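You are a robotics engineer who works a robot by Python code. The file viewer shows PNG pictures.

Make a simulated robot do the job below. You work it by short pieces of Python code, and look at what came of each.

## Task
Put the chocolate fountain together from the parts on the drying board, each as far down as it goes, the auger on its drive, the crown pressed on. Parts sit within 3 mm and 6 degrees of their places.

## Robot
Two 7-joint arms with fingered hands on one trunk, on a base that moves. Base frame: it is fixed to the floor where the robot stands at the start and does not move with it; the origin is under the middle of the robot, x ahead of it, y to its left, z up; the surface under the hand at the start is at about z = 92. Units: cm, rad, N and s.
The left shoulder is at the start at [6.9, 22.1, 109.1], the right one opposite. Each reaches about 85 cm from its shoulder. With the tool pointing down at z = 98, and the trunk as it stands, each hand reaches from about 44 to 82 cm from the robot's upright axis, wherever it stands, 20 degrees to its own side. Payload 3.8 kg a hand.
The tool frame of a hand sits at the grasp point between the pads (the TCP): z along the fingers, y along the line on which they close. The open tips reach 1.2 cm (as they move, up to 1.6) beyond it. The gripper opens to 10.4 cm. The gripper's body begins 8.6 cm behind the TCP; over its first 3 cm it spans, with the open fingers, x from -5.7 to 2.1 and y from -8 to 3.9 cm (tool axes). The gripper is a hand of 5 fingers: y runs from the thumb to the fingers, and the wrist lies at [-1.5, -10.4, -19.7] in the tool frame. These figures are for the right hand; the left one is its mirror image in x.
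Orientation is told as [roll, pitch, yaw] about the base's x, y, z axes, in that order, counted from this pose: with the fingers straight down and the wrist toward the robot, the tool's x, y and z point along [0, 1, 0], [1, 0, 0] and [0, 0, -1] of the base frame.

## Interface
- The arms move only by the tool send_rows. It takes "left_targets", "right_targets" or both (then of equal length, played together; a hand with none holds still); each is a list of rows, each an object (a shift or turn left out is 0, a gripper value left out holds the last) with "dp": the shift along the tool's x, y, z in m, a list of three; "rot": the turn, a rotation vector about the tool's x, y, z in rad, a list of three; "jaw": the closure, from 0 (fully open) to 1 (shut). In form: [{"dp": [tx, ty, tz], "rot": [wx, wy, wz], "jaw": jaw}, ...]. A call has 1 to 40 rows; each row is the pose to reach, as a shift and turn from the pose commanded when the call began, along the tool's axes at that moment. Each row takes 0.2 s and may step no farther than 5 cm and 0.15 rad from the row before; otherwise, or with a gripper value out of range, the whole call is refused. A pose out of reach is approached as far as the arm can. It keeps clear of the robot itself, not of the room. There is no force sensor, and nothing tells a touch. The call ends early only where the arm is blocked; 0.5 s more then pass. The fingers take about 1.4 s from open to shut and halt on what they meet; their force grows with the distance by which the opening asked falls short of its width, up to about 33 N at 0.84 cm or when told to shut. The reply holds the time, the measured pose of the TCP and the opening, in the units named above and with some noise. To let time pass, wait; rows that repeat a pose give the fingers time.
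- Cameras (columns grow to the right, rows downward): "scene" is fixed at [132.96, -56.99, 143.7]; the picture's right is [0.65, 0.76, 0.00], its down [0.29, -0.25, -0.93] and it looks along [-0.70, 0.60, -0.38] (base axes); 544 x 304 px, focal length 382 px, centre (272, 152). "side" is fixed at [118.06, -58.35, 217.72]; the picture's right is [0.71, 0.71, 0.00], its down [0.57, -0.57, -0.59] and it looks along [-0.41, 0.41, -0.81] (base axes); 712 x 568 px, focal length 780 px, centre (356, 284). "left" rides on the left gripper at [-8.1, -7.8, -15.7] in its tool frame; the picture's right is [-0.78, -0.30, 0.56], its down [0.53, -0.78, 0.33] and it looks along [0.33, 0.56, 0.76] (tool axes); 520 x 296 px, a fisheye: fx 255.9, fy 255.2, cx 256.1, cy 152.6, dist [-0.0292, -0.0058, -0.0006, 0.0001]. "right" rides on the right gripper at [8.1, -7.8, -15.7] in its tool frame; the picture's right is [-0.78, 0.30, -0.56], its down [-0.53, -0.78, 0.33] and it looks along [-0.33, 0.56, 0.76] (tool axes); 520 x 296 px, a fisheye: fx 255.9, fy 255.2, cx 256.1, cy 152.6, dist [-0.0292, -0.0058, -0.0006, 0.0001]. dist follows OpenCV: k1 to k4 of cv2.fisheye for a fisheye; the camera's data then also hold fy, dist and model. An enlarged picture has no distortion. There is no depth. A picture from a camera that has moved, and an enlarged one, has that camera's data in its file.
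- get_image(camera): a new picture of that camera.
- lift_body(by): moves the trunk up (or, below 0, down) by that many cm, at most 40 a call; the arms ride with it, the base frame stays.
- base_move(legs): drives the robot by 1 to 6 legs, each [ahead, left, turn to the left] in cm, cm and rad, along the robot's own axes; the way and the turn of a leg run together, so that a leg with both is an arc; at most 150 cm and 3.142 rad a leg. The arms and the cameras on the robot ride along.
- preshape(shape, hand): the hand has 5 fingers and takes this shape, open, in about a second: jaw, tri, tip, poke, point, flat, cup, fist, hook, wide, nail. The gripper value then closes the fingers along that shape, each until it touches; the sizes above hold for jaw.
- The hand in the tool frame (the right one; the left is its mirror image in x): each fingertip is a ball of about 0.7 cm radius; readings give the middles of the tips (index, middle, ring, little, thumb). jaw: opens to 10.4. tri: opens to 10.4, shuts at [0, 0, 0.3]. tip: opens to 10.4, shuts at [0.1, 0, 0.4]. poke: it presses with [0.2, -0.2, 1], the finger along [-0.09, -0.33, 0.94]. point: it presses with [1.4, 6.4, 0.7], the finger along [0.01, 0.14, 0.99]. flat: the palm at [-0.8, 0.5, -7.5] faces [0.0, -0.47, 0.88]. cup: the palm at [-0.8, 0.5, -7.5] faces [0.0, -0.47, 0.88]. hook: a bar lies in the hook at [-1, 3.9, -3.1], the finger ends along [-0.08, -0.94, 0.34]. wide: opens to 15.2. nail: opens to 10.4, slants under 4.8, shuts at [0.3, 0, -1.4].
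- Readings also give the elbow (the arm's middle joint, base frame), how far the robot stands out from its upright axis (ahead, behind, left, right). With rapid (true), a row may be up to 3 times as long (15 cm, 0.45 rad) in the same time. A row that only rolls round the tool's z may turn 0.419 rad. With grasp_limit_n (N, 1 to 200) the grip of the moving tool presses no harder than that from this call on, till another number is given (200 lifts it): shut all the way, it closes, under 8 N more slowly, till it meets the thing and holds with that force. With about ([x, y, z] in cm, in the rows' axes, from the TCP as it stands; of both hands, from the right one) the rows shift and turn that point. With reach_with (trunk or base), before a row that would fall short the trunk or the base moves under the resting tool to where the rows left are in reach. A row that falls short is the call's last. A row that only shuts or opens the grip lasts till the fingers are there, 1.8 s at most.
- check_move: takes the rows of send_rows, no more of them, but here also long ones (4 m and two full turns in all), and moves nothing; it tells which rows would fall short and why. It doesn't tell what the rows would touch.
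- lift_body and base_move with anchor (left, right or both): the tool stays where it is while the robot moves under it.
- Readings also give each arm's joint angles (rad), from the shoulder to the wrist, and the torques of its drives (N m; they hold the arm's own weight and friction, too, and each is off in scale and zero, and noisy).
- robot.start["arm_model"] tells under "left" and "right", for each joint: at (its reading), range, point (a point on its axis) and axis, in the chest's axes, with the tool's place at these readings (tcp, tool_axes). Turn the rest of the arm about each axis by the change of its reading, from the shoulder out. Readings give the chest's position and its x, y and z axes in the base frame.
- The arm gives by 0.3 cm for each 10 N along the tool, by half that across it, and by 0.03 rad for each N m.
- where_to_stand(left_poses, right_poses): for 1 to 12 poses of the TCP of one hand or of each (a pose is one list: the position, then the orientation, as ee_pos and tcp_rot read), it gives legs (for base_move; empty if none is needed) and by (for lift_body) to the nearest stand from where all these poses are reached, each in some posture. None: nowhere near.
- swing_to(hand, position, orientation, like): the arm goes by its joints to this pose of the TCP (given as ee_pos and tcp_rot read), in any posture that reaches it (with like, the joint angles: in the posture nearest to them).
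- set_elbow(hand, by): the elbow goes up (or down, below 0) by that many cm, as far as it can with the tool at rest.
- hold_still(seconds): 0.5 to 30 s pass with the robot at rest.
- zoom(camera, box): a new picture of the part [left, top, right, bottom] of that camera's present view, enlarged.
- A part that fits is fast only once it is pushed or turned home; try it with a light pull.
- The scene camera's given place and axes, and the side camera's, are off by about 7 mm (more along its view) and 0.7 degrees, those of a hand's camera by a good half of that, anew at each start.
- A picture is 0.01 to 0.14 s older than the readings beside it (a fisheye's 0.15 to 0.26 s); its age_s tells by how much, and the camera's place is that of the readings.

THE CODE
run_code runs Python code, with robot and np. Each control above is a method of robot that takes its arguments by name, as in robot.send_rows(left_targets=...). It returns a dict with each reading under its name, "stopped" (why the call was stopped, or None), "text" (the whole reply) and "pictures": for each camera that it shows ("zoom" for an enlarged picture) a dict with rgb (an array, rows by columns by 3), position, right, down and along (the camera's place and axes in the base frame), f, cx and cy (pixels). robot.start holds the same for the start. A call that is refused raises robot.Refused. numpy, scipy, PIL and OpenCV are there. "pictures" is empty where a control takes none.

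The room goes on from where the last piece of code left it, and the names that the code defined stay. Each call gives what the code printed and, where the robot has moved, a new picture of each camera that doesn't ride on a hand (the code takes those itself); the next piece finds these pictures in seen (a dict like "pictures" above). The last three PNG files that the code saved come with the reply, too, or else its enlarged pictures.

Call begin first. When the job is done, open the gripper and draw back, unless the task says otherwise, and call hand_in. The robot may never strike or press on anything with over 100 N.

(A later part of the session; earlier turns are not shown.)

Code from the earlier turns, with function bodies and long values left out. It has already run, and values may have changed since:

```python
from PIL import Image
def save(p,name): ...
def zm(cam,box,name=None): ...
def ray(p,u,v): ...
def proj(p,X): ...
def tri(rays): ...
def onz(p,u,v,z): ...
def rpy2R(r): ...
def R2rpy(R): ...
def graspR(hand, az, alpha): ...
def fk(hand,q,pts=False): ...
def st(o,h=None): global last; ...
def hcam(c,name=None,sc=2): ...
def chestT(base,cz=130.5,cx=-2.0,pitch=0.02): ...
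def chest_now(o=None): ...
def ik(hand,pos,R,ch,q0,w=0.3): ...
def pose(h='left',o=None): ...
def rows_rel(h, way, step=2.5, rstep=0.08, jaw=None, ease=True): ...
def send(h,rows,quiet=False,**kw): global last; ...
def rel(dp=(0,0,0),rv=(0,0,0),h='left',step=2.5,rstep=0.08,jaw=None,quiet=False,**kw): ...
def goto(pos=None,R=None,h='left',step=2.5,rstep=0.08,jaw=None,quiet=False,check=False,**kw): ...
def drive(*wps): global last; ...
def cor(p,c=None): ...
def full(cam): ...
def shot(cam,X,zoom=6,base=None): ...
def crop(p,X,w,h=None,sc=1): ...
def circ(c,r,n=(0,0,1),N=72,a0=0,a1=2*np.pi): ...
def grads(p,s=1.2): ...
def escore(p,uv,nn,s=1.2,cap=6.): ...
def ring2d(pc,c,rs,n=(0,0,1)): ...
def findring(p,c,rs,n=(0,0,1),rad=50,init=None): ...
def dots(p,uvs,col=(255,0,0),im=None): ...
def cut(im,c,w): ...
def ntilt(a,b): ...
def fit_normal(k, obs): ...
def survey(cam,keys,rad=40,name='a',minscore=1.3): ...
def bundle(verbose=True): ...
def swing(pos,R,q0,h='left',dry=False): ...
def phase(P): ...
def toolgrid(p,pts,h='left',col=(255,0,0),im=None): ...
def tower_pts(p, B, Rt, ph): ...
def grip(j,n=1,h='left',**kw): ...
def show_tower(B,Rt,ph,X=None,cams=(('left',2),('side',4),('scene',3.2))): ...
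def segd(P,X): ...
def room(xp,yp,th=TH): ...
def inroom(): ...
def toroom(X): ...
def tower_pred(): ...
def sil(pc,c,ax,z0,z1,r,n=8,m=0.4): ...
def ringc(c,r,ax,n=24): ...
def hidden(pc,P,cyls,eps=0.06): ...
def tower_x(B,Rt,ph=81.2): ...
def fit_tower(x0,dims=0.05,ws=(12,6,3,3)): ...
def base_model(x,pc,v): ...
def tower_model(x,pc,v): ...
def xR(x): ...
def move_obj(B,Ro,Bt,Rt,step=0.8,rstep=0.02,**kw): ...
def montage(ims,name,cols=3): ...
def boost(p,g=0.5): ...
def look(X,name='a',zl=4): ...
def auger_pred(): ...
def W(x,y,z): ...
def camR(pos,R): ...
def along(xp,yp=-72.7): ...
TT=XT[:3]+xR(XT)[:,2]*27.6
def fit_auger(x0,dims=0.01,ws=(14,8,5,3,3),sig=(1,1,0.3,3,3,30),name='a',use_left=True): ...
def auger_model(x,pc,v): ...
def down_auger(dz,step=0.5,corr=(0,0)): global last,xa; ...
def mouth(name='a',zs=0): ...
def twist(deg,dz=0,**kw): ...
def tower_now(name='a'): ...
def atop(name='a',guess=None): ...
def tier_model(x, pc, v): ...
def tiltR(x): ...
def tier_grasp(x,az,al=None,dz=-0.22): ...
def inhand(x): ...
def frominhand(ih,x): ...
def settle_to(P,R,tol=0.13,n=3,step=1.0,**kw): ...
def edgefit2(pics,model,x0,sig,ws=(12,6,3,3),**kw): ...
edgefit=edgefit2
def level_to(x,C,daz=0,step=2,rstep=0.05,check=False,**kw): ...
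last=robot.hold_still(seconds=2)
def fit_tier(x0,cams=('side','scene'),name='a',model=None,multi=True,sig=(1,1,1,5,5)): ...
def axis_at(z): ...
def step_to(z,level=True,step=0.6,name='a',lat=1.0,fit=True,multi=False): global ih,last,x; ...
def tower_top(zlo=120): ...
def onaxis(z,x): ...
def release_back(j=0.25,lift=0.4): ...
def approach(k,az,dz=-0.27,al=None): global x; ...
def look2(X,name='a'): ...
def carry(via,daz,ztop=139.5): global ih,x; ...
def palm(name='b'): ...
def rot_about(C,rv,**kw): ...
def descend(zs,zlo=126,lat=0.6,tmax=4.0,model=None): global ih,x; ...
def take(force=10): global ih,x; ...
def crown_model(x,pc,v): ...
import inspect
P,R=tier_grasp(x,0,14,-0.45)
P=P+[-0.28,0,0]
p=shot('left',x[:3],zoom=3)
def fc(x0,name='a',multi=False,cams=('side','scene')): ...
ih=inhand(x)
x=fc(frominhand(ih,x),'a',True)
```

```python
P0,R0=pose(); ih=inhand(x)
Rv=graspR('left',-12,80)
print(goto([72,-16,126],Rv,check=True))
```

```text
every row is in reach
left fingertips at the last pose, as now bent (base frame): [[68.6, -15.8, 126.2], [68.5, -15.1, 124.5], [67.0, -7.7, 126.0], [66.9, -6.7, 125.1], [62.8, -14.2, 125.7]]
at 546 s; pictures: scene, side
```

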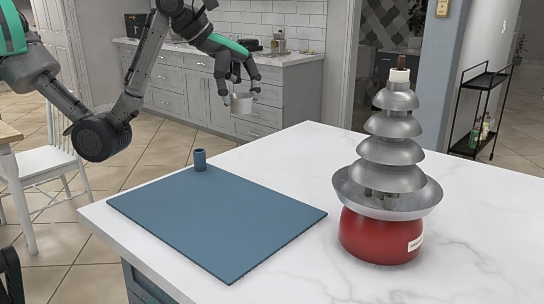

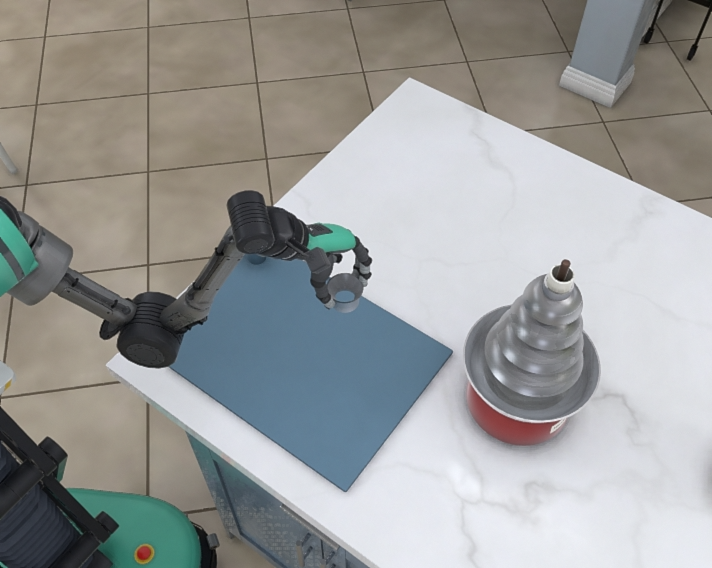

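```python
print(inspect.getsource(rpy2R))
import types
for n,f in list(globals().items()):
    if isinstance(f,types.FunctionType):
        names=set(f.__code__.co_names)
        for c in f.__code__.co_consts:
            if isinstance(c,types.CodeType): names|=set(c.co_names)
        if names&{'R0','P0','Rv','fc','t2','p1','p2'}: print(n,names&{'R0','P0','Rv','fc','t2','p1','p2'})
```

```text
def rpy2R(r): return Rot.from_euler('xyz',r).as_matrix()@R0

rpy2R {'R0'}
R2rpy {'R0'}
at 546 s; pictures: none, as the robot has not moved
```

```python
R0=np.array([[0,1,0],[1,0,0],[0,0,-1.]]).T
print(pose()[1], graspR('left',0,14))
ih=inhand(x); print(ih)
Pk,Rk=pose()
print(goto([72,-16,126],Rv,check=True))
```

```text
[[-0.971  0.001  0.241]
 [ 0.001  1.    -0.   ]
 [-0.241 -0.    -0.971]] [[-0.97  -0.     0.242]
 [-0.     1.     0.   ]
 [-0.242  0.    -0.97 ]]
(array([-0.428, -0.152, -0.582]), array([-0.236,  0.006, -0.972]))
every row is in reach
left fingertips at the last pose, as now bent (base frame): [[73.1, -13.4, 127.0], [72.8, -13.5, 125.3], [65.2, -15.0, 124.9], [64.5, -15.1, 123.8], [71.6, -19.2, 126.2]]
at 546 s; pictures: scene, side
```

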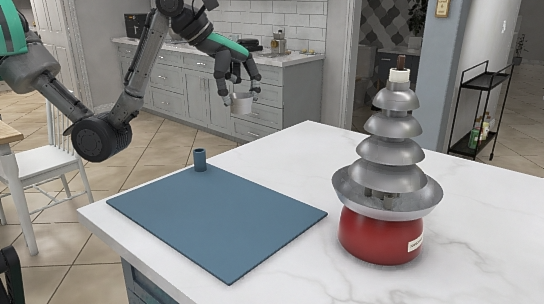

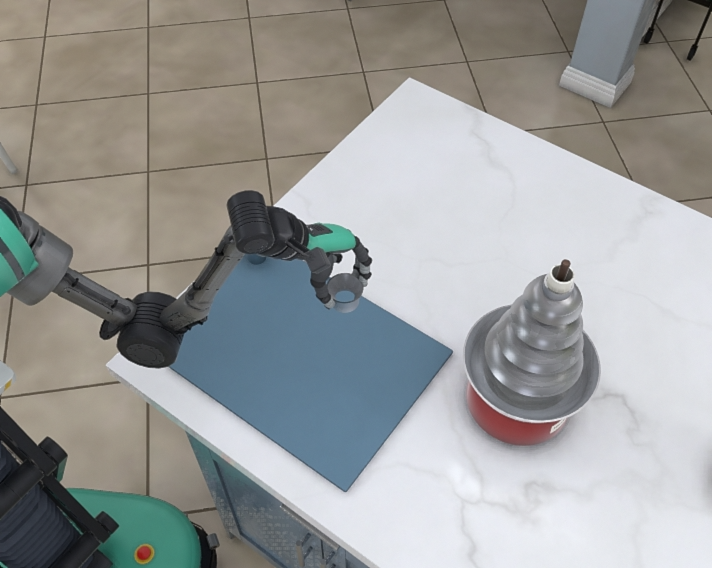

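```python
goto([72,-16,127],Rv,step=1.5,rstep=0.06)
xv=frominhand(ih,x); print(xv[:5])
nv=tiltR(xv)[:,2]
pu=shot('scene',xv[:3]-nv*2); ps=shot('side',xv[:3]-nv*2)
montage([boost(crop(pu,xv[:3]-nv*2,800,700,3),0.8),boost(crop(ps,xv[:3]-nv*2,700,700,2),0.8)],'a')
```

```text
t=551.1 stopped=None base=[35.56, -68.66, 0.152] chest=[32.55, -69.06, 135.93] out=[51.7, 37.7, 53.5, 50.3]
  left pos=[72.02, -15.96, 127.21] rot=[-1.398, 0.002, 1.362] gap=4.2 elbow=[37.46, -42.91, 107.24] q=[0.106, 0.021, 0.812, 2.306, 0.576, -1.091, 1.028]
[ 71.5   -16.004 127.732 -11.361 -65.928]
at 551 s; pictures: scene, side, a.png
```

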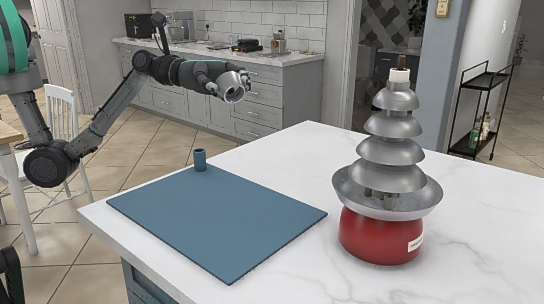

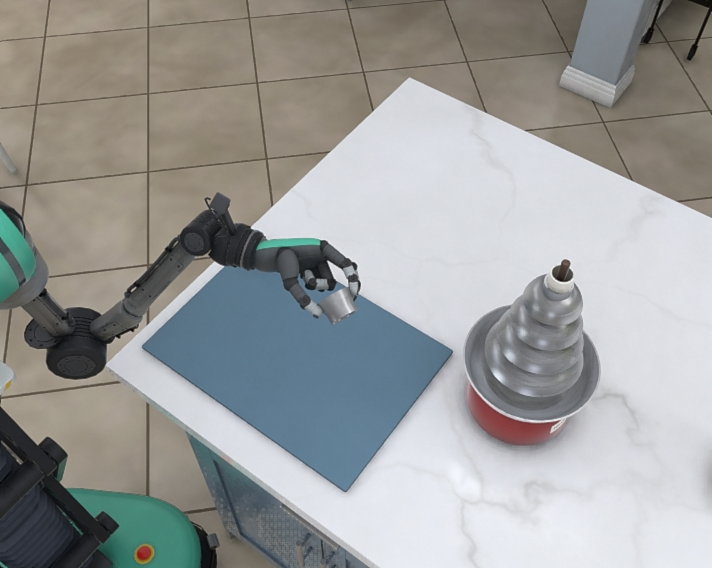

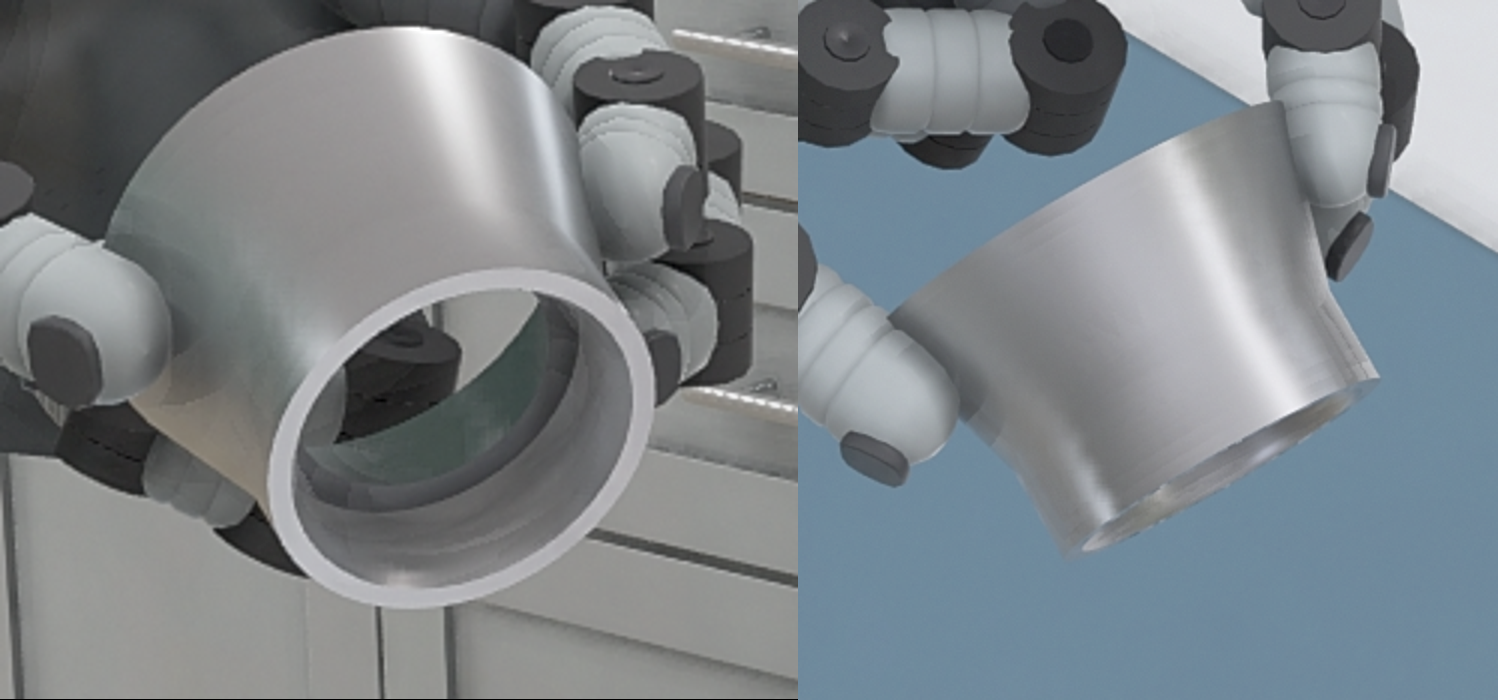

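```python
def under_model(y,pc,v):
    C=y[:3]; ax=tiltR(y)[:,2]; ro,H,rb,rin,rs,ds,rh,dhh=y[5:13]
    B=C-ax*H; cam=pc['position']; cd=cam-C; el=np.arcsin(cd@ax/np.linalg.norm(cd)); cd=cd-ax*(cd@ax); cd/=np.linalg.norm(cd)
    Ps=[];Ts=[];vs=[]
    def add(a_,t_,v_=None): Ps.append(a_);Ts.append(t_);vs.append(np.ones(len(a_),bool) if v_ is None else v_)
    a_,t_=ringc(C,ro,ax,72); add(a_,t_,(a_-C)@cd>0.8)
    a_,t_=ringc(B,rb,ax,72); add(a_,t_,None if el<-0.3 else (a_-B)@cd>0)
    a_,t_=ringc(B,rin,ax,72); add(a_,t_,np.full(72,el<-0.3))
    for r,dd in ((rs,ds),(rh,dhh)):
        a_,t_=ringc(B+ax*dd,r,ax,72); d=cam-a_; X=a_+d*(-dd/(d@ax))[:,None]; add(a_,t_,(np.linalg.norm(X-B,axis=1)<rin-0.1)&(el<-0.3))
    return np.vstack(Ps),np.vstack(Ts),np.concatenate(vs)
y0=np.r_[xv[:5],2.805,3.414,2.158,1.92,1.8,1.2,1.446,1.2]
y,sd,ims,q=edgefit([pu,ps],under_model,y0,[1,1,1,5,5,0,0,0,0,0,0,0,0],(14,8,5,3))
y,sd,ims,q=edgefit([pu,ps],under_model,y,[1,1,1,5,5,0,0.1,0.05,0.1,0.1,0.2,0.05,0.2],(4,3,2,2))
print(y,sd,q)
montage([ims[0].resize((1088,608),Image.LANCZOS),ims[1]],'a')
goto(Pk,Rk,step=1.5,rstep=0.06)
x=fc(frominhand(ih,x),'b',True); print(inhand(x)); ih=inhand(x)
```

```text
[ 71.778 -16.007 127.665 -11.413 -65.881   2.805   3.415   2.152   1.893   1.787   1.211   1.463   1.24 ] [0.007 0.008 0.008 0.131 0.184 0.    0.006 0.005 0.005 0.027 0.039 0.018 0.03 ] (291, 0.037411900903425055)
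t=556.0 stopped=None base=[35.56, -68.66, 0.152] chest=[32.59, -69.06, 135.95] out=[51.8, 37.7, 57.1, 50.3]
  left pos=[69.86, -12.07, 123.77] rot=[-0.244, 0.001, 1.571] gap=4.11 elbow=[37.9, -20.93, 122.5] q=[0.374, 0.984, 0.161, 1.967, 0.419, -2.016, 1.388]
x [ 70.158 -12.132 124.424  -0.627  -1.399] sd [0.006 0.006 0.007 0.122 0.108] (340, 0.2637873398973839) 688
(array([-0.447, -0.063, -0.563]), array([-0.218,  0.01 , -0.976]))
at 556 s; pictures: scene, side, a.png, b.png
```

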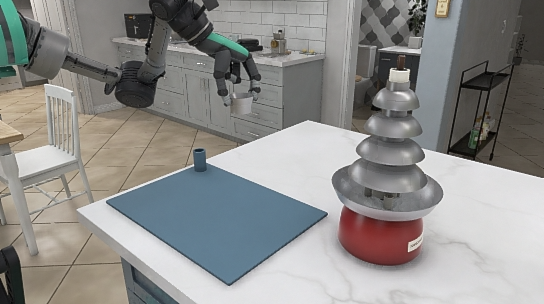

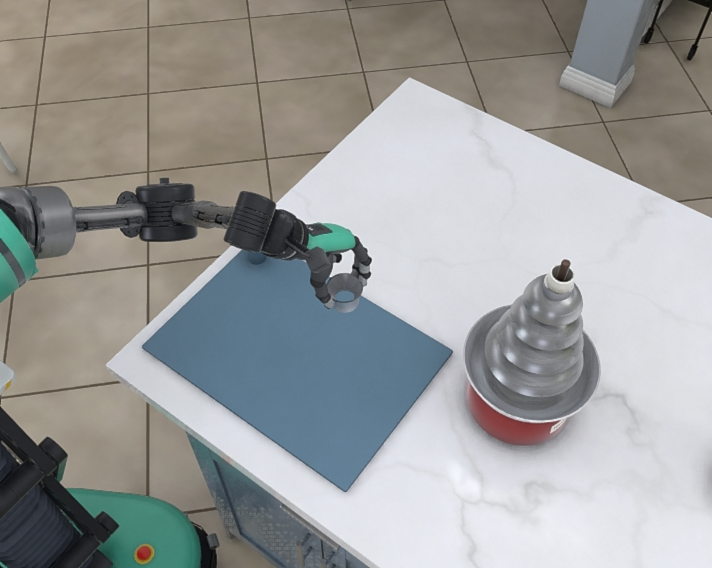

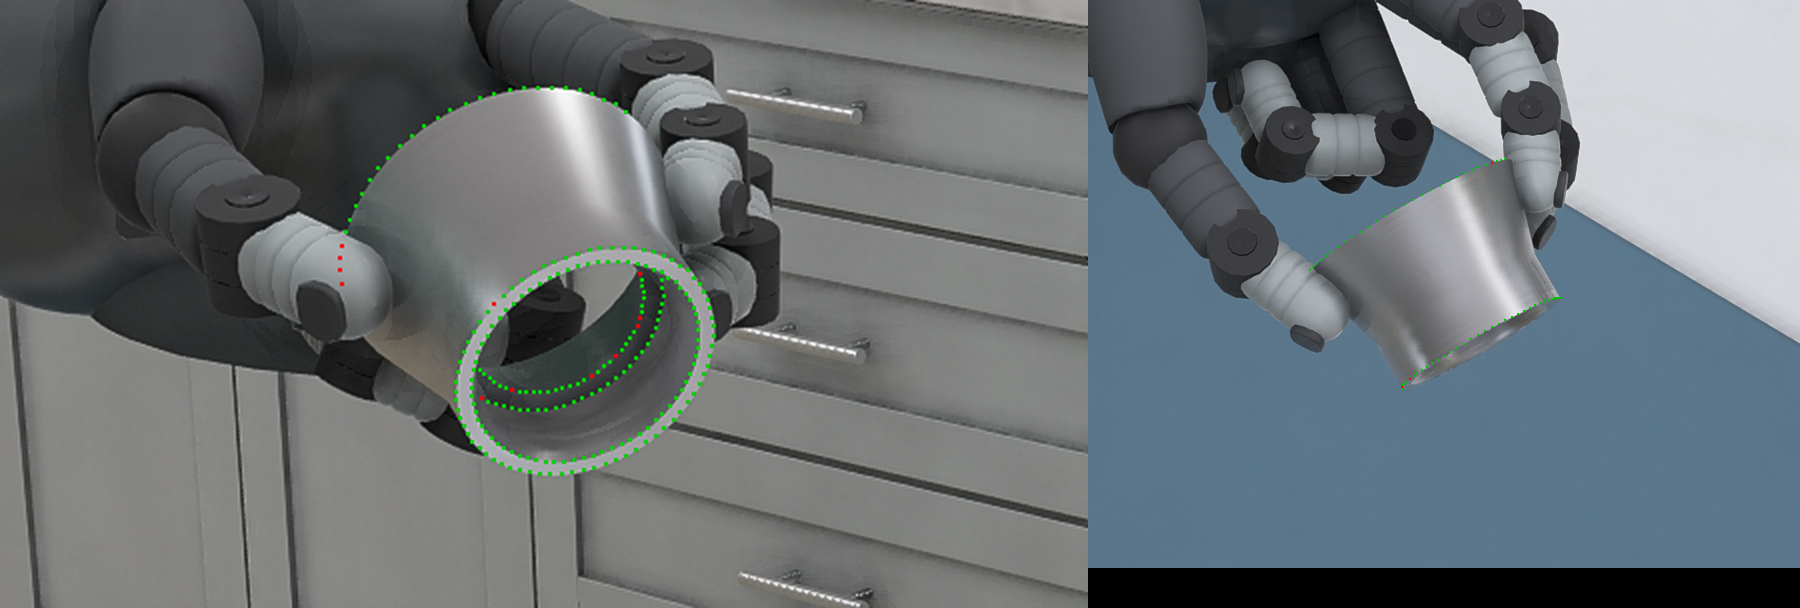

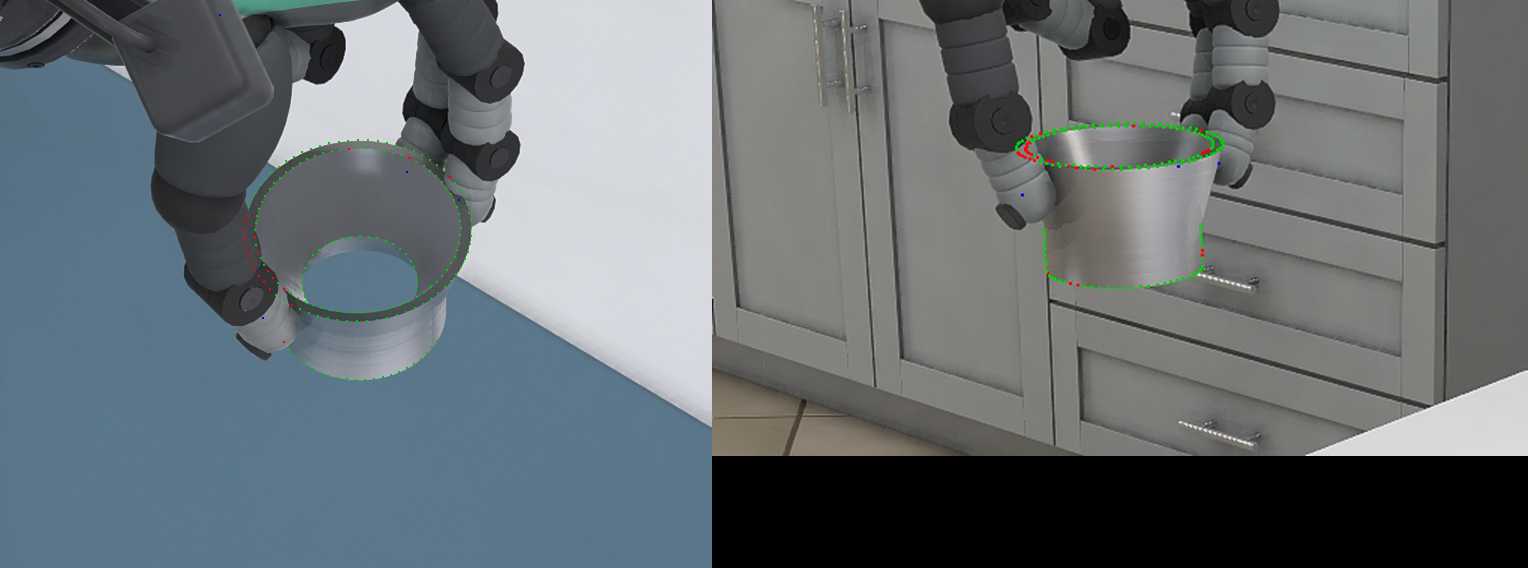

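```python
o=along(44); st(o,'left')
x=frominhand(ih,x); print(x[:5])
print(level_to(x,[92,-6,139],daz=3,check=True))
print(level_to(x,[*TT[:2],138.5],daz=3,check=True))
print(level_to(x,[*TT[:2],132],daz=3,check=True))
```

```text
t=558.0 stopped=None base=[54.43, -64.9, 0.147] chest=[52.09, -65.11, 136.0] out=[52.1, 32.7, 57.2, 50.2]
  left pos=[89.61, -8.42, 123.66] rot=[-0.242, 0.001, 1.568] gap=4.11 elbow=[57.24, -17.16, 122.59] q=[0.374, 0.983, 0.161, 1.967, 0.419, -2.014, 1.386]
  right pos=[103.31, -82.66, 147.95] rot=[-0.001, -0.3, -0.008] gap=10.35 elbow=[83.0, -103.55, 137.35] q=[1.515, 0.813, -0.546, 1.963, -2.218, 2.014, -2.382]
[ 43.686 -72.569   0.147]
t=558.0 stopped=None base=[54.43, -64.9, 0.147] chest=[52.09, -65.11, 136.0] out=[52.1, 32.7, 57.2, 50.2]
  left pos=[89.61, -8.42, 123.66] rot=[-0.242, 0.001, 1.568] gap=4.11 elbow=[57.24, -17.16, 122.59] q=[0.374, 0.983, 0.161, 1.967, 0.419, -2.014, 1.386]
[ 89.909  -8.483 124.314  -0.631  -1.282]
every row is in reach
left fingertips at the last pose, as now bent (base frame): [[92.2, -3.2, 138.3], [90.5, -3.3, 138.0], [87.5, -6.7, 144.3], [86.2, -6.9, 144.5], [91.6, -9.2, 138.2]]
every row is in reach
left fingertips at the last pose, as now bent (base frame): [[93.6, 10.9, 137.8], [91.9, 10.7, 137.5], [88.9, 7.4, 143.8], [87.6, 7.1, 144.0], [93.0, 4.9, 137.7]]
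every row is in reach
left fingertips at the last pose, as now bent (base frame): [[93.6, 10.9, 131.3], [91.9, 10.7, 131.0], [88.9, 7.4, 137.3], [87.6, 7.1, 137.5], [93.0, 4.9, 131.2]]
at 558 s; pictures: scene, side
```

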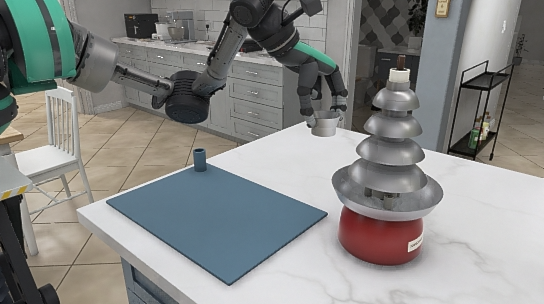

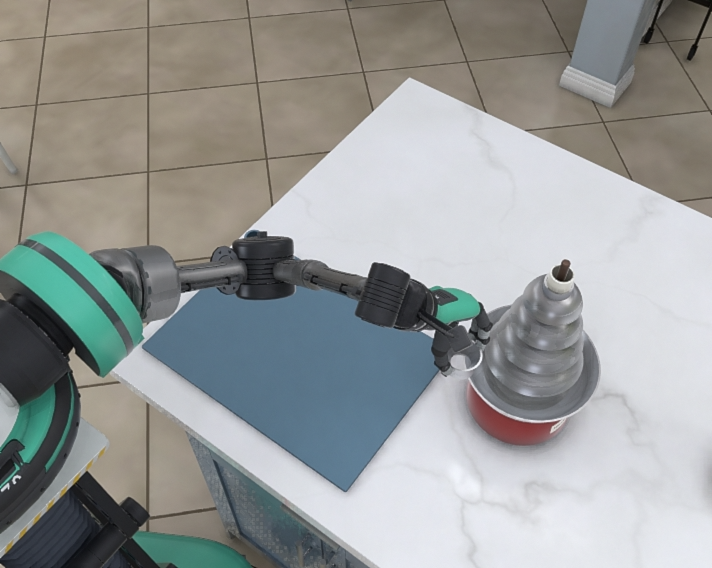

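```python
level_to(x,[91,-8,139],daz=3,step=2.0); x=fc(frominhand(ih,x),None); ih=inhand(x)
level_to(x,[*TT[:2],138.5],step=1.6)
x=fc(frominhand(ih,x),'a',True); ih=inhand(x); print(ih, last['left_fingertips'])
tower_top(128.7)
```

```text
t=561.4 stopped=None base=[54.4, -64.9, 0.147] chest=[51.68, -65.29, 136.68] out=[51.8, 32.7, 57.3, 50.3]
  left pos=[90.23, -7.87, 138.53] rot=[-0.224, -0.009, 1.617] gap=4.16 elbow=[57.21, -14.04, 139.94] q=[1.854, 1.332, -1.29, 1.703, 0.956, -1.998, 1.593]
x [ 90.509  -7.898 139.132  -0.014  -0.522] sd [0.008 0.008 0.005 0.122 0.142] (157, 0.255981226787696) 345
t=564.5 stopped=None base=[54.4, -64.9, 0.147] chest=[51.68, -65.29, 136.68] out=[51.8, 32.7, 72.6, 50.3]
  left pos=[93.35, 7.92, 137.95] rot=[-0.217, -0.012, 1.617] gap=4.07 elbow=[61.67, -15.53, 141.14] q=[1.834, 1.162, -1.267, 1.009, 0.791, -1.651, 1.173]
x [ 93.806   7.848 138.582   0.166   0.058] sd [0.004 0.007 0.006 0.102 0.115] (225, 0.24889503967312307) 507
(array([-0.578, -0.086, -0.521]), array([-0.216,  0.009, -0.976])) [[-0.95, 2.79, 0.42], [0.8, 2.56, 0.4], [2.52, -0.41, -6.48], [3.72, -0.6, -7.02], [-0.1, -3.09, 0.39]]
  tower top shift [ 0.042 -0.032 -0.02 ] (79, 0.4282633897723197)
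at 564 s; pictures: scene, side, a.png
```

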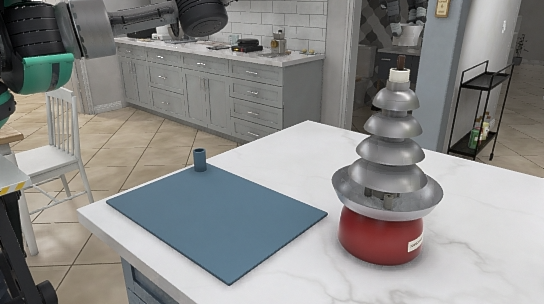

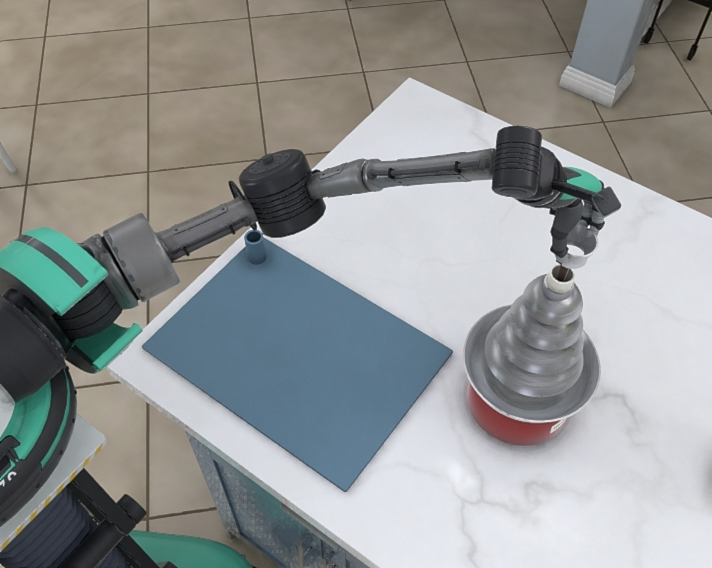

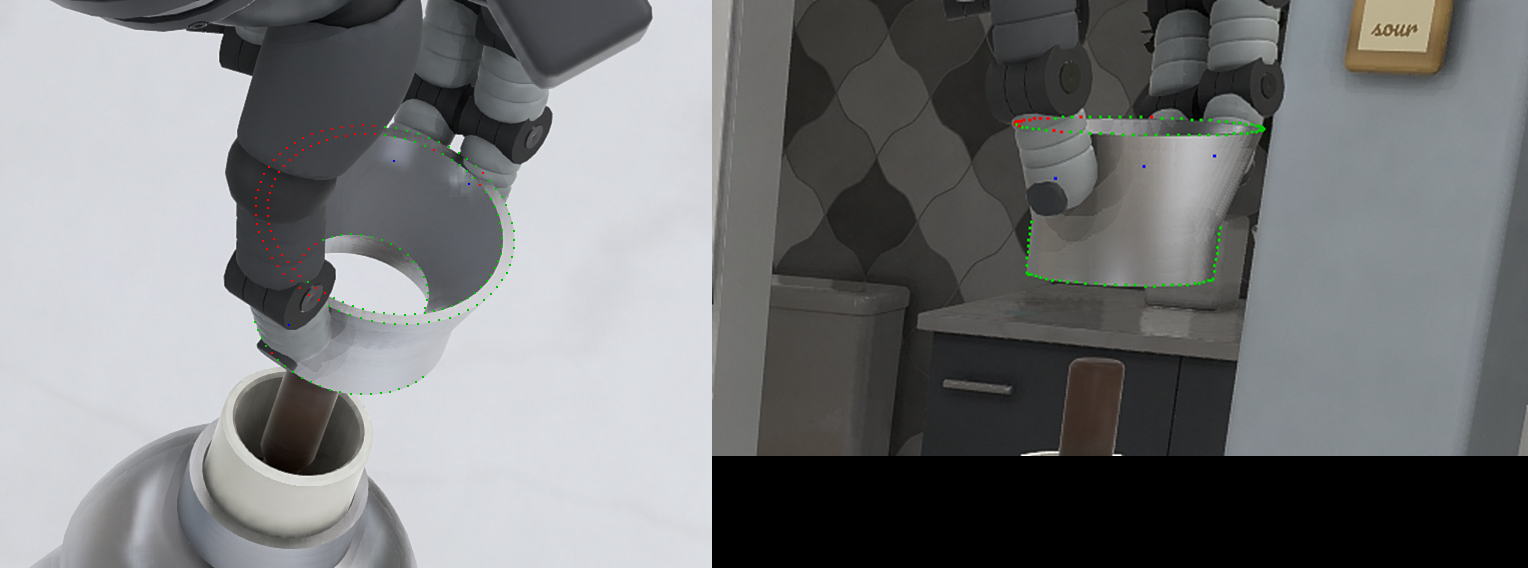

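```python
def cbot(x): return x[:3]-tiltR(x)[:,2]*3.414
def cdown(z,lat=0.9,name='a',step=0.3,dead=0.03):
    global x,ih
    e=(TT[:2]+[0.02,-0.015]-cbot(x)[:2])*lat
    if np.linalg.norm(e)<dead: e=e*0
    send('left',rows_rel('left',[([*e,0],np.eye(3)),([*e,z-x[2]],np.eye(3))],step),quiet=True)
    x=fc(np.r_[x[:2]+e,z,x[3:]],name,True); ih=inhand(x)
    print('  hand',pose()[0],'bottom off',cbot(x)-TT,'gap',last['left_finger_gap'])
cdown(137.0); cdown(135.6); 
if np.linalg.norm((cbot(x)-TT)[:2])<0.3: cdown(134.5)
tower_top(128.7)
```

```text
x [ 93.204   8.055 136.907  -0.198   0.43 ] sd [0.004 0.007 0.006 0.114 0.125] (224, 0.24697703968004636) 524
  hand [ 92.67   8.15 136.28] bottom off [-0.21  -0.016  2.892] gap 4.07
x [ 93.523   7.946 135.609   0.02    2.272] sd [0.004 0.007 0.005 0.109 0.121] (275, 0.28191821976784687) 652
  hand [ 93.15   8.07 135.01] bottom off [ 0.    -0.112  1.597] gap 4.11
x [ 93.6     8.167 134.567  -0.339   2.184] sd [0.004 0.007 0.006 0.107 0.124] (271, 0.26113818769157027) 638
  hand [ 93.1    8.34 133.93] bottom off [0.082 0.087 0.554] gap 4.17
  tower top shift [ 0.009  0.048 -0.065] (67, 0.5948602183742242)
at 572 s; pictures: scene, side, a.png
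```

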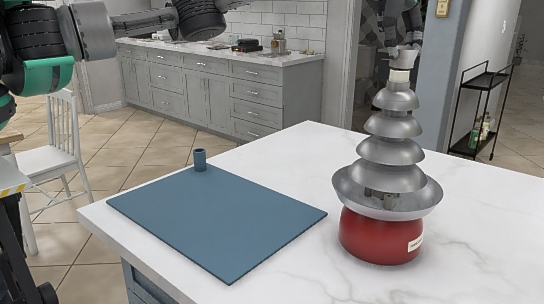

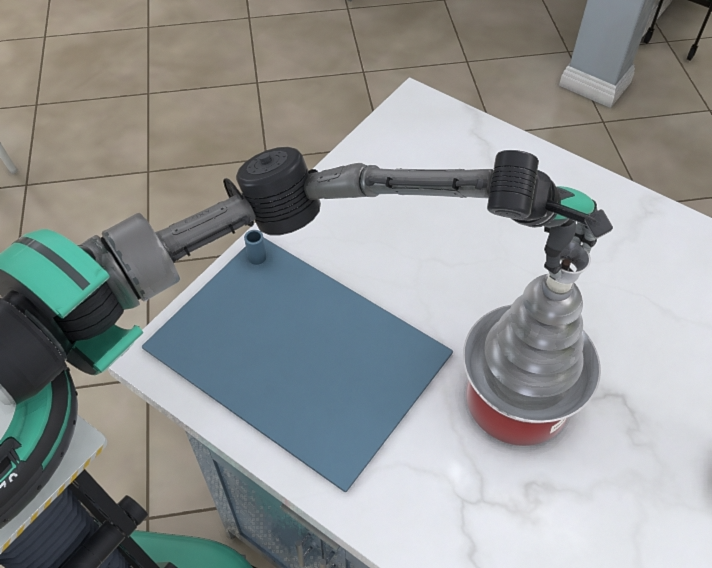

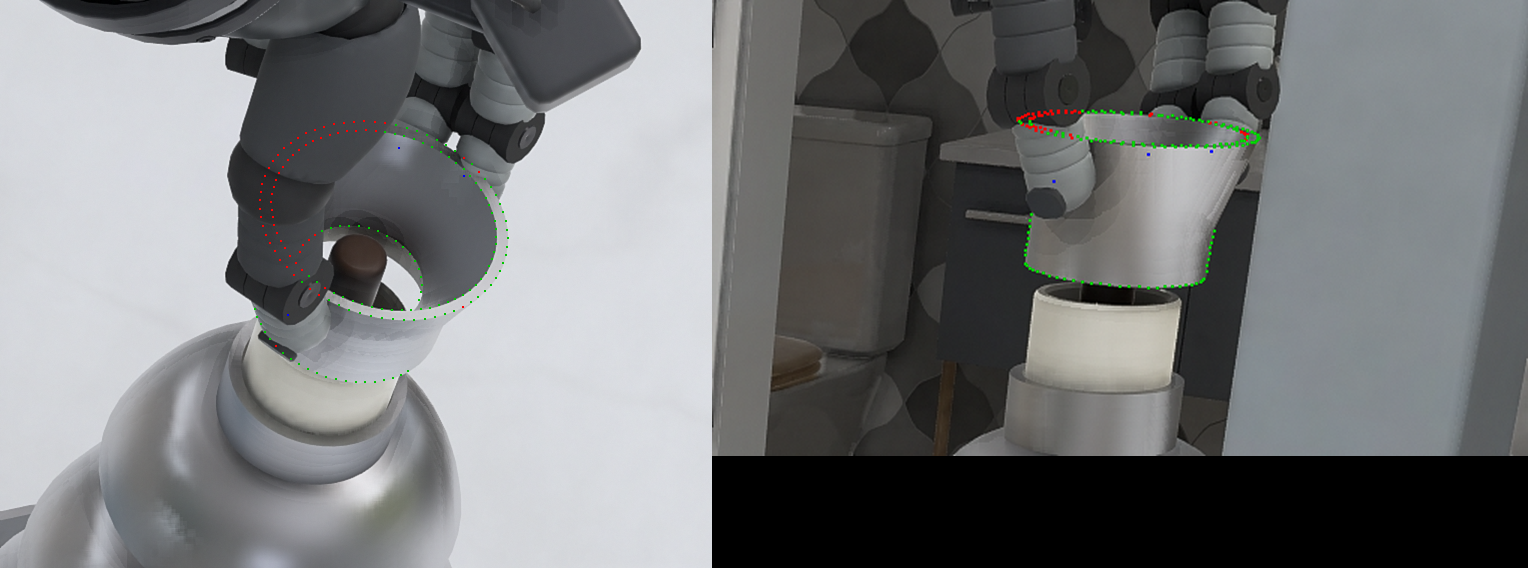

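```python
rot_about(cbot(x),[0,-np.radians(1.7),0],rstep=0.012,quiet=True)
x=fc(x,None,True); print(cbot(x)-TT)
cdown(134.3,lat=0.7)
```

```text
x [ 93.486   8.047 134.686   0.002   0.668] sd [0.004 0.007 0.006 0.108 0.115] (270, 0.25586071974227154) 642
[ 0.059 -0.012  0.671]
x [ 93.476   8.158 134.247  -0.295   0.623] sd [0.004 0.007 0.006 0.106 0.119] (283, 0.2609880919855697) 628
  hand [ 92.92   8.29 133.57] bottom off [0.051 0.081 0.232] gap 4.2
at 574 s; pictures: scene, side, a.png
```

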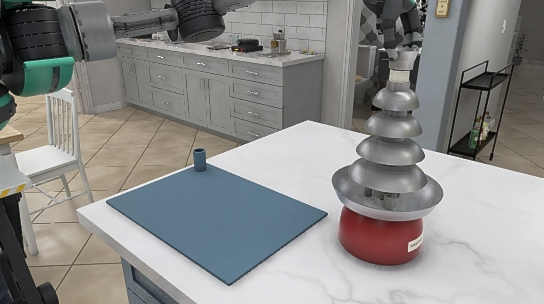

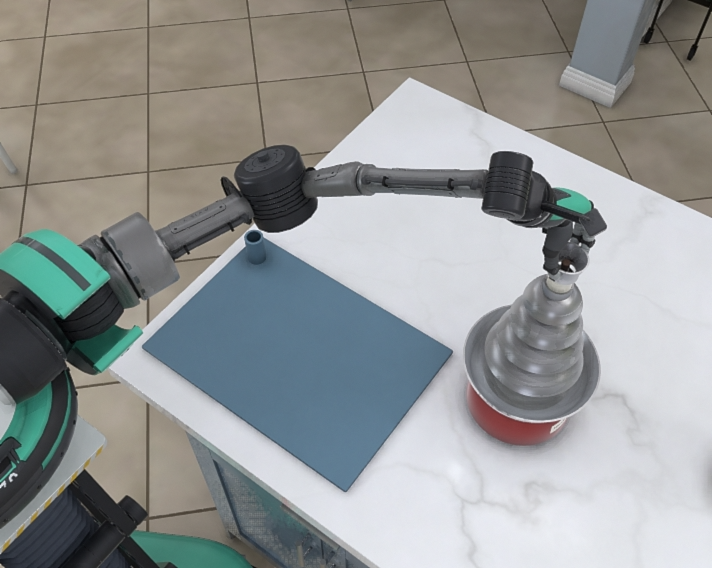

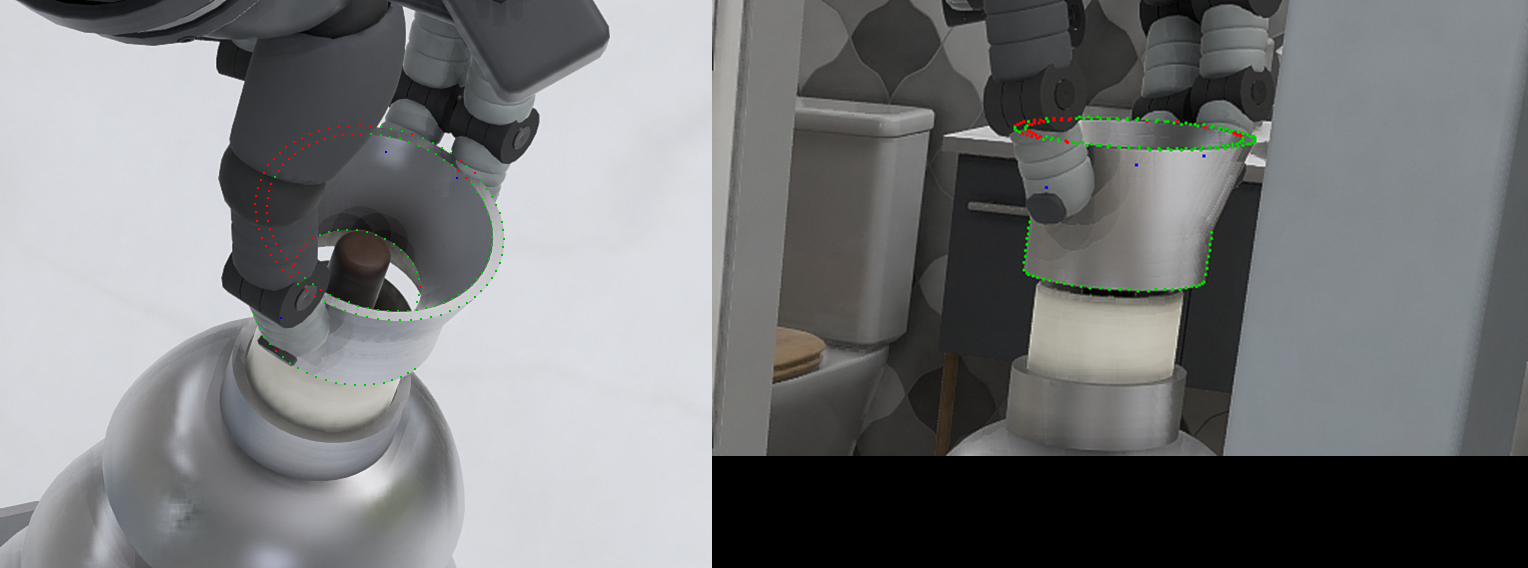

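```python
def nudge(d,name='a',step=0.15,n=1):
    global x,ih
    d=np.array(d,float)
    rows=rows_rel('left',[([d[0],d[1],0],np.eye(3)),(d,np.eye(3))],step); rows+=[rows[-1]]*n
    send('left',rows,quiet=True)
    x=fc(np.r_[x[:2],max(x[2]+d[2]*0.6,132.8),x[3:]],name,True); ih=inhand(x)
    print('  hand',pose()[0],'bottom off',cbot(x)-TT,'gap',last['left_finger_gap'],'ih',ih[0])
nudge([-0.07,-0.11,-0.1],None)
if np.linalg.norm((cbot(x)-TT)[:2])<0.11: nudge([0,0,-0.45])
tower_top(128.7); print([ (k,v) for k,v in last.items() if 'torq' in k and 'left' in k])
```

```text
x [ 93.409   8.06  134.208  -0.244   0.589] sd [0.004 0.007 0.006 0.108 0.117] (273, 0.25645221397750323) 622
  hand [ 92.96   8.06 133.55] bottom off [-0.014 -0.014  0.193] gap 4.18 ih [-0.591 -0.015 -0.534]
x [ 93.328   7.941 133.76    0.309  -0.175] sd [0.004 0.007 0.006 0.111 0.119] (269, 0.26494068682047617) 606
  hand [ 92.77   8.06 133.  ] bottom off [-0.049 -0.1   -0.256] gap 4.18 ih [-0.715 -0.137 -0.61 ]
  tower top shift [-0.102  0.146  0.198] (49, 0.5162002735957466)
[('left_joint torques', [12.73, -2.71, 4.78, 2.04, -0.34, 0.35, -0.08])]
at 576 s; pictures: scene, side, a.png
```

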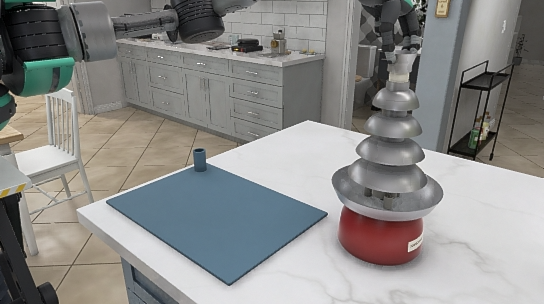

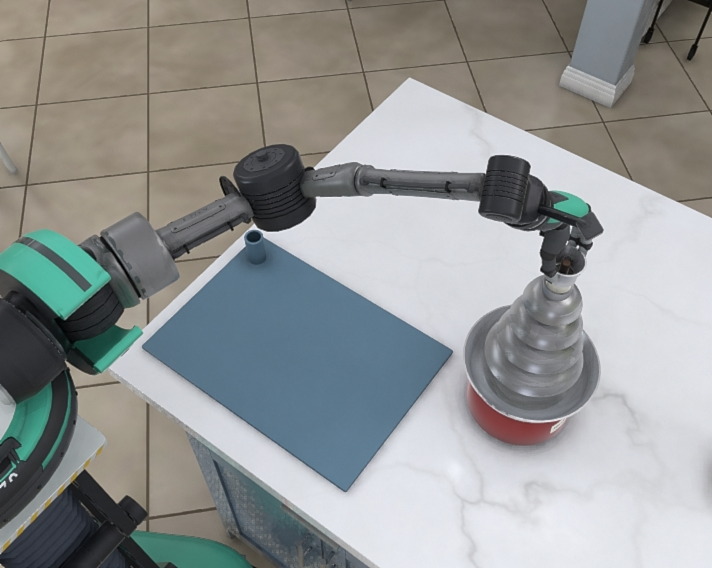

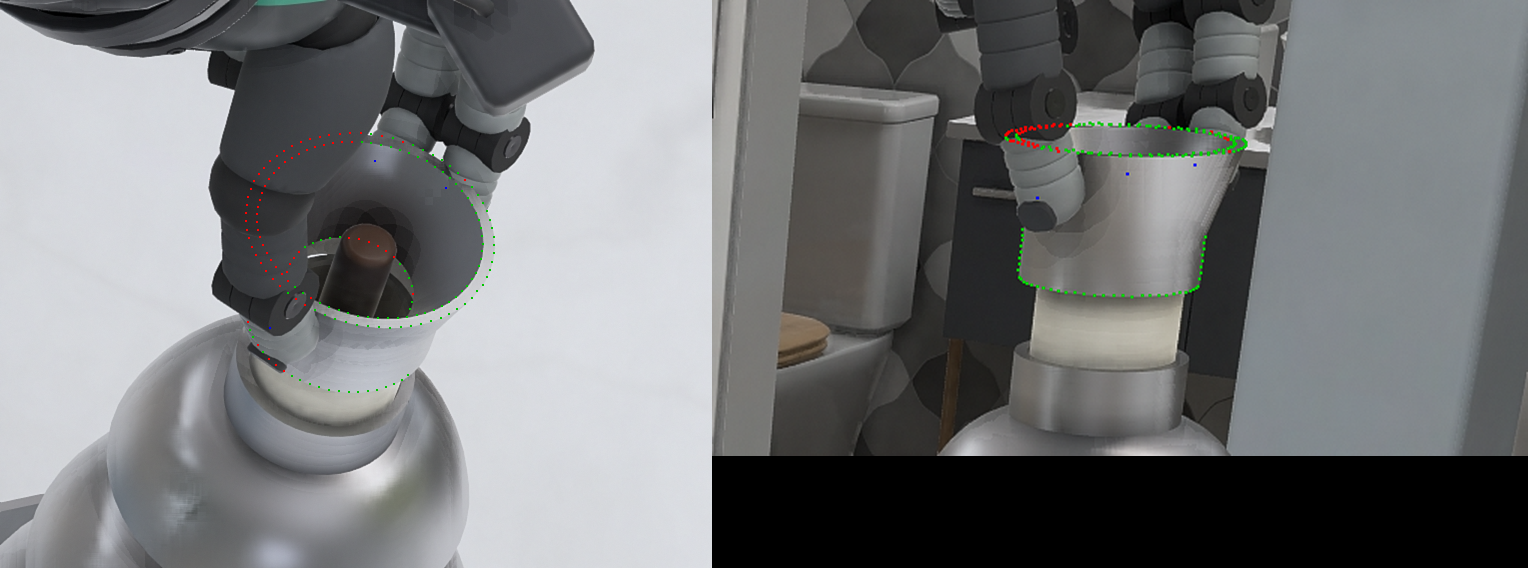

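```python
nudge([0.05,0.08,-0.35],None); print(last['left_joint torques'])
if np.hypot(*x[3:5])<3 and np.linalg.norm((cbot(x)-TT)[:2])<0.2:
    nudge([0,0,-0.35]); print(last['left_joint torques'])
```

```text
x [ 93.424   8.083 133.154  -0.111   0.486] sd [0.004 0.007 0.006 0.109 0.12 ] (267, 0.2689728344992639) 618
  hand [ 92.97   8.2  132.49] bottom off [ 0.007  0.017 -0.862] gap 4.18 ih [-0.592 -0.132 -0.541]
[13.33, -3.31, 5.13, 1.4, -0.54, 0.69, -0.09]
x [ 93.454   8.08  132.9    -0.093   0.541] sd [0.004 0.007 0.006 0.108 0.127] (271, 0.2766436356385203) 637
  hand [ 92.93   8.24 132.26] bottom off [ 0.034  0.015 -1.115] gap 4.17 ih [-0.653 -0.178 -0.502]
[13.55, -2.37, 5.16, 1.8, -0.59, 0.66, -0.04]
at 578 s; pictures: scene, side, a.png
```

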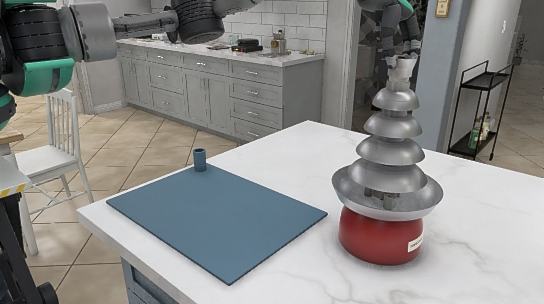

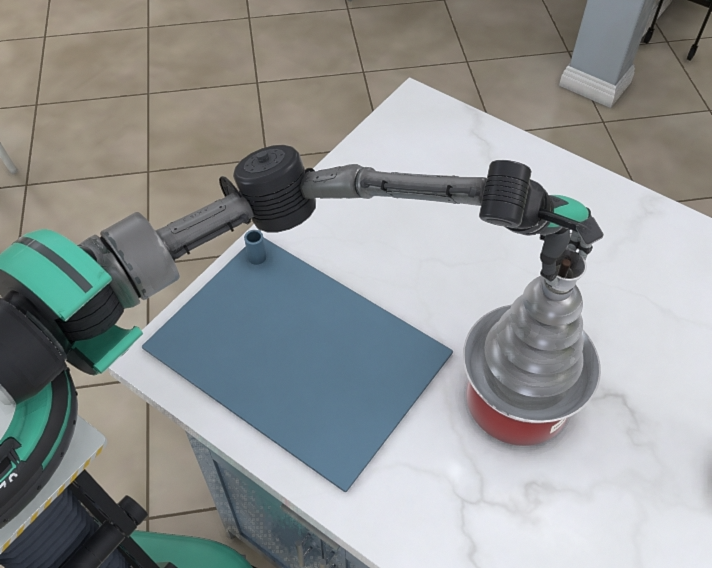

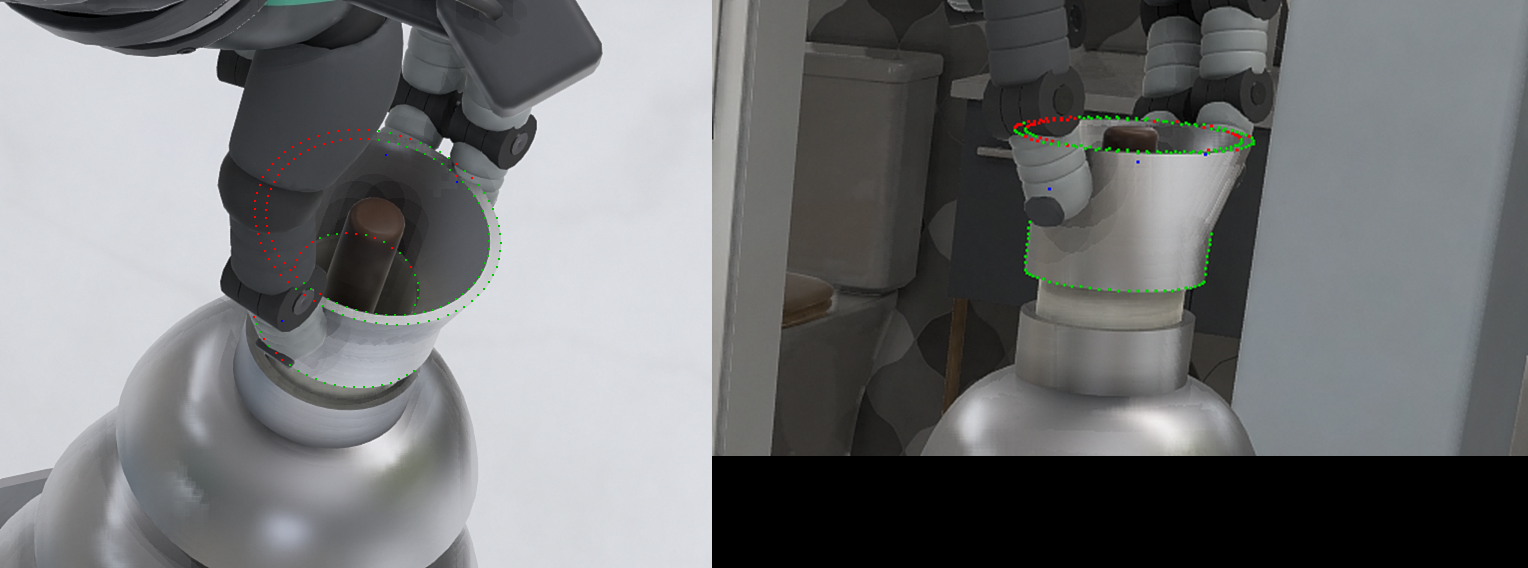

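```python
nudge([0,0,-0.25],None); print(last['left_joint torques'])
grip(1.0,3,grasp_limit_n=20)
x=fc(x,None,True); print(last['left_joint torques'])
nudge([0,0,-0.25]); print(last['left_joint torques'], last['left_fingertips'])
```

```text
x [ 93.373   8.051 132.748  -0.087   0.212] sd [0.004 0.006 0.006 0.111 0.117] (271, 0.2588982851733989) 641
  hand [ 92.99   8.18 132.01] bottom off [-0.027 -0.013 -1.267] gap 4.17 ih [-0.54  -0.139 -0.63 ]
[12.68, -2.92, 4.81, 1.46, -0.4, 0.44, -0.1]
gap 3.99 [[-0.96, 2.65, 0.33], [0.78, 2.5, 0.33], [2.52, -0.41, -6.48], [3.72, -0.6, -7.02], [0.11, -3.14, 0.29]] None
x [ 93.376   8.032 132.755   0.249   0.088] sd [0.004 0.007 0.006 0.113 0.119] (273, 0.2793134952359754) 625
[13.07, -3.08, 4.81, 1.45, -0.38, 0.49, -0.11]
x [ 93.372   8.022 132.776   0.083   0.111] sd [0.004 0.006 0.006 0.108 0.117] (277, 0.2578117610857542) 634
  hand [ 92.97   8.17 131.97] bottom off [-0.022 -0.033 -1.24 ] gap 3.96 ih [-0.575 -0.159 -0.691]
[10.71, -2.47, 3.93, 1.56, -0.03, 0.16, -0.16] [[-0.96, 2.65, 0.33], [0.78, 2.5, 0.33], [2.52, -0.41, -6.48], [3.72, -0.6, -7.02], [0.11, -3.14, 0.29]]
at 581 s; pictures: scene, side, a.png
```

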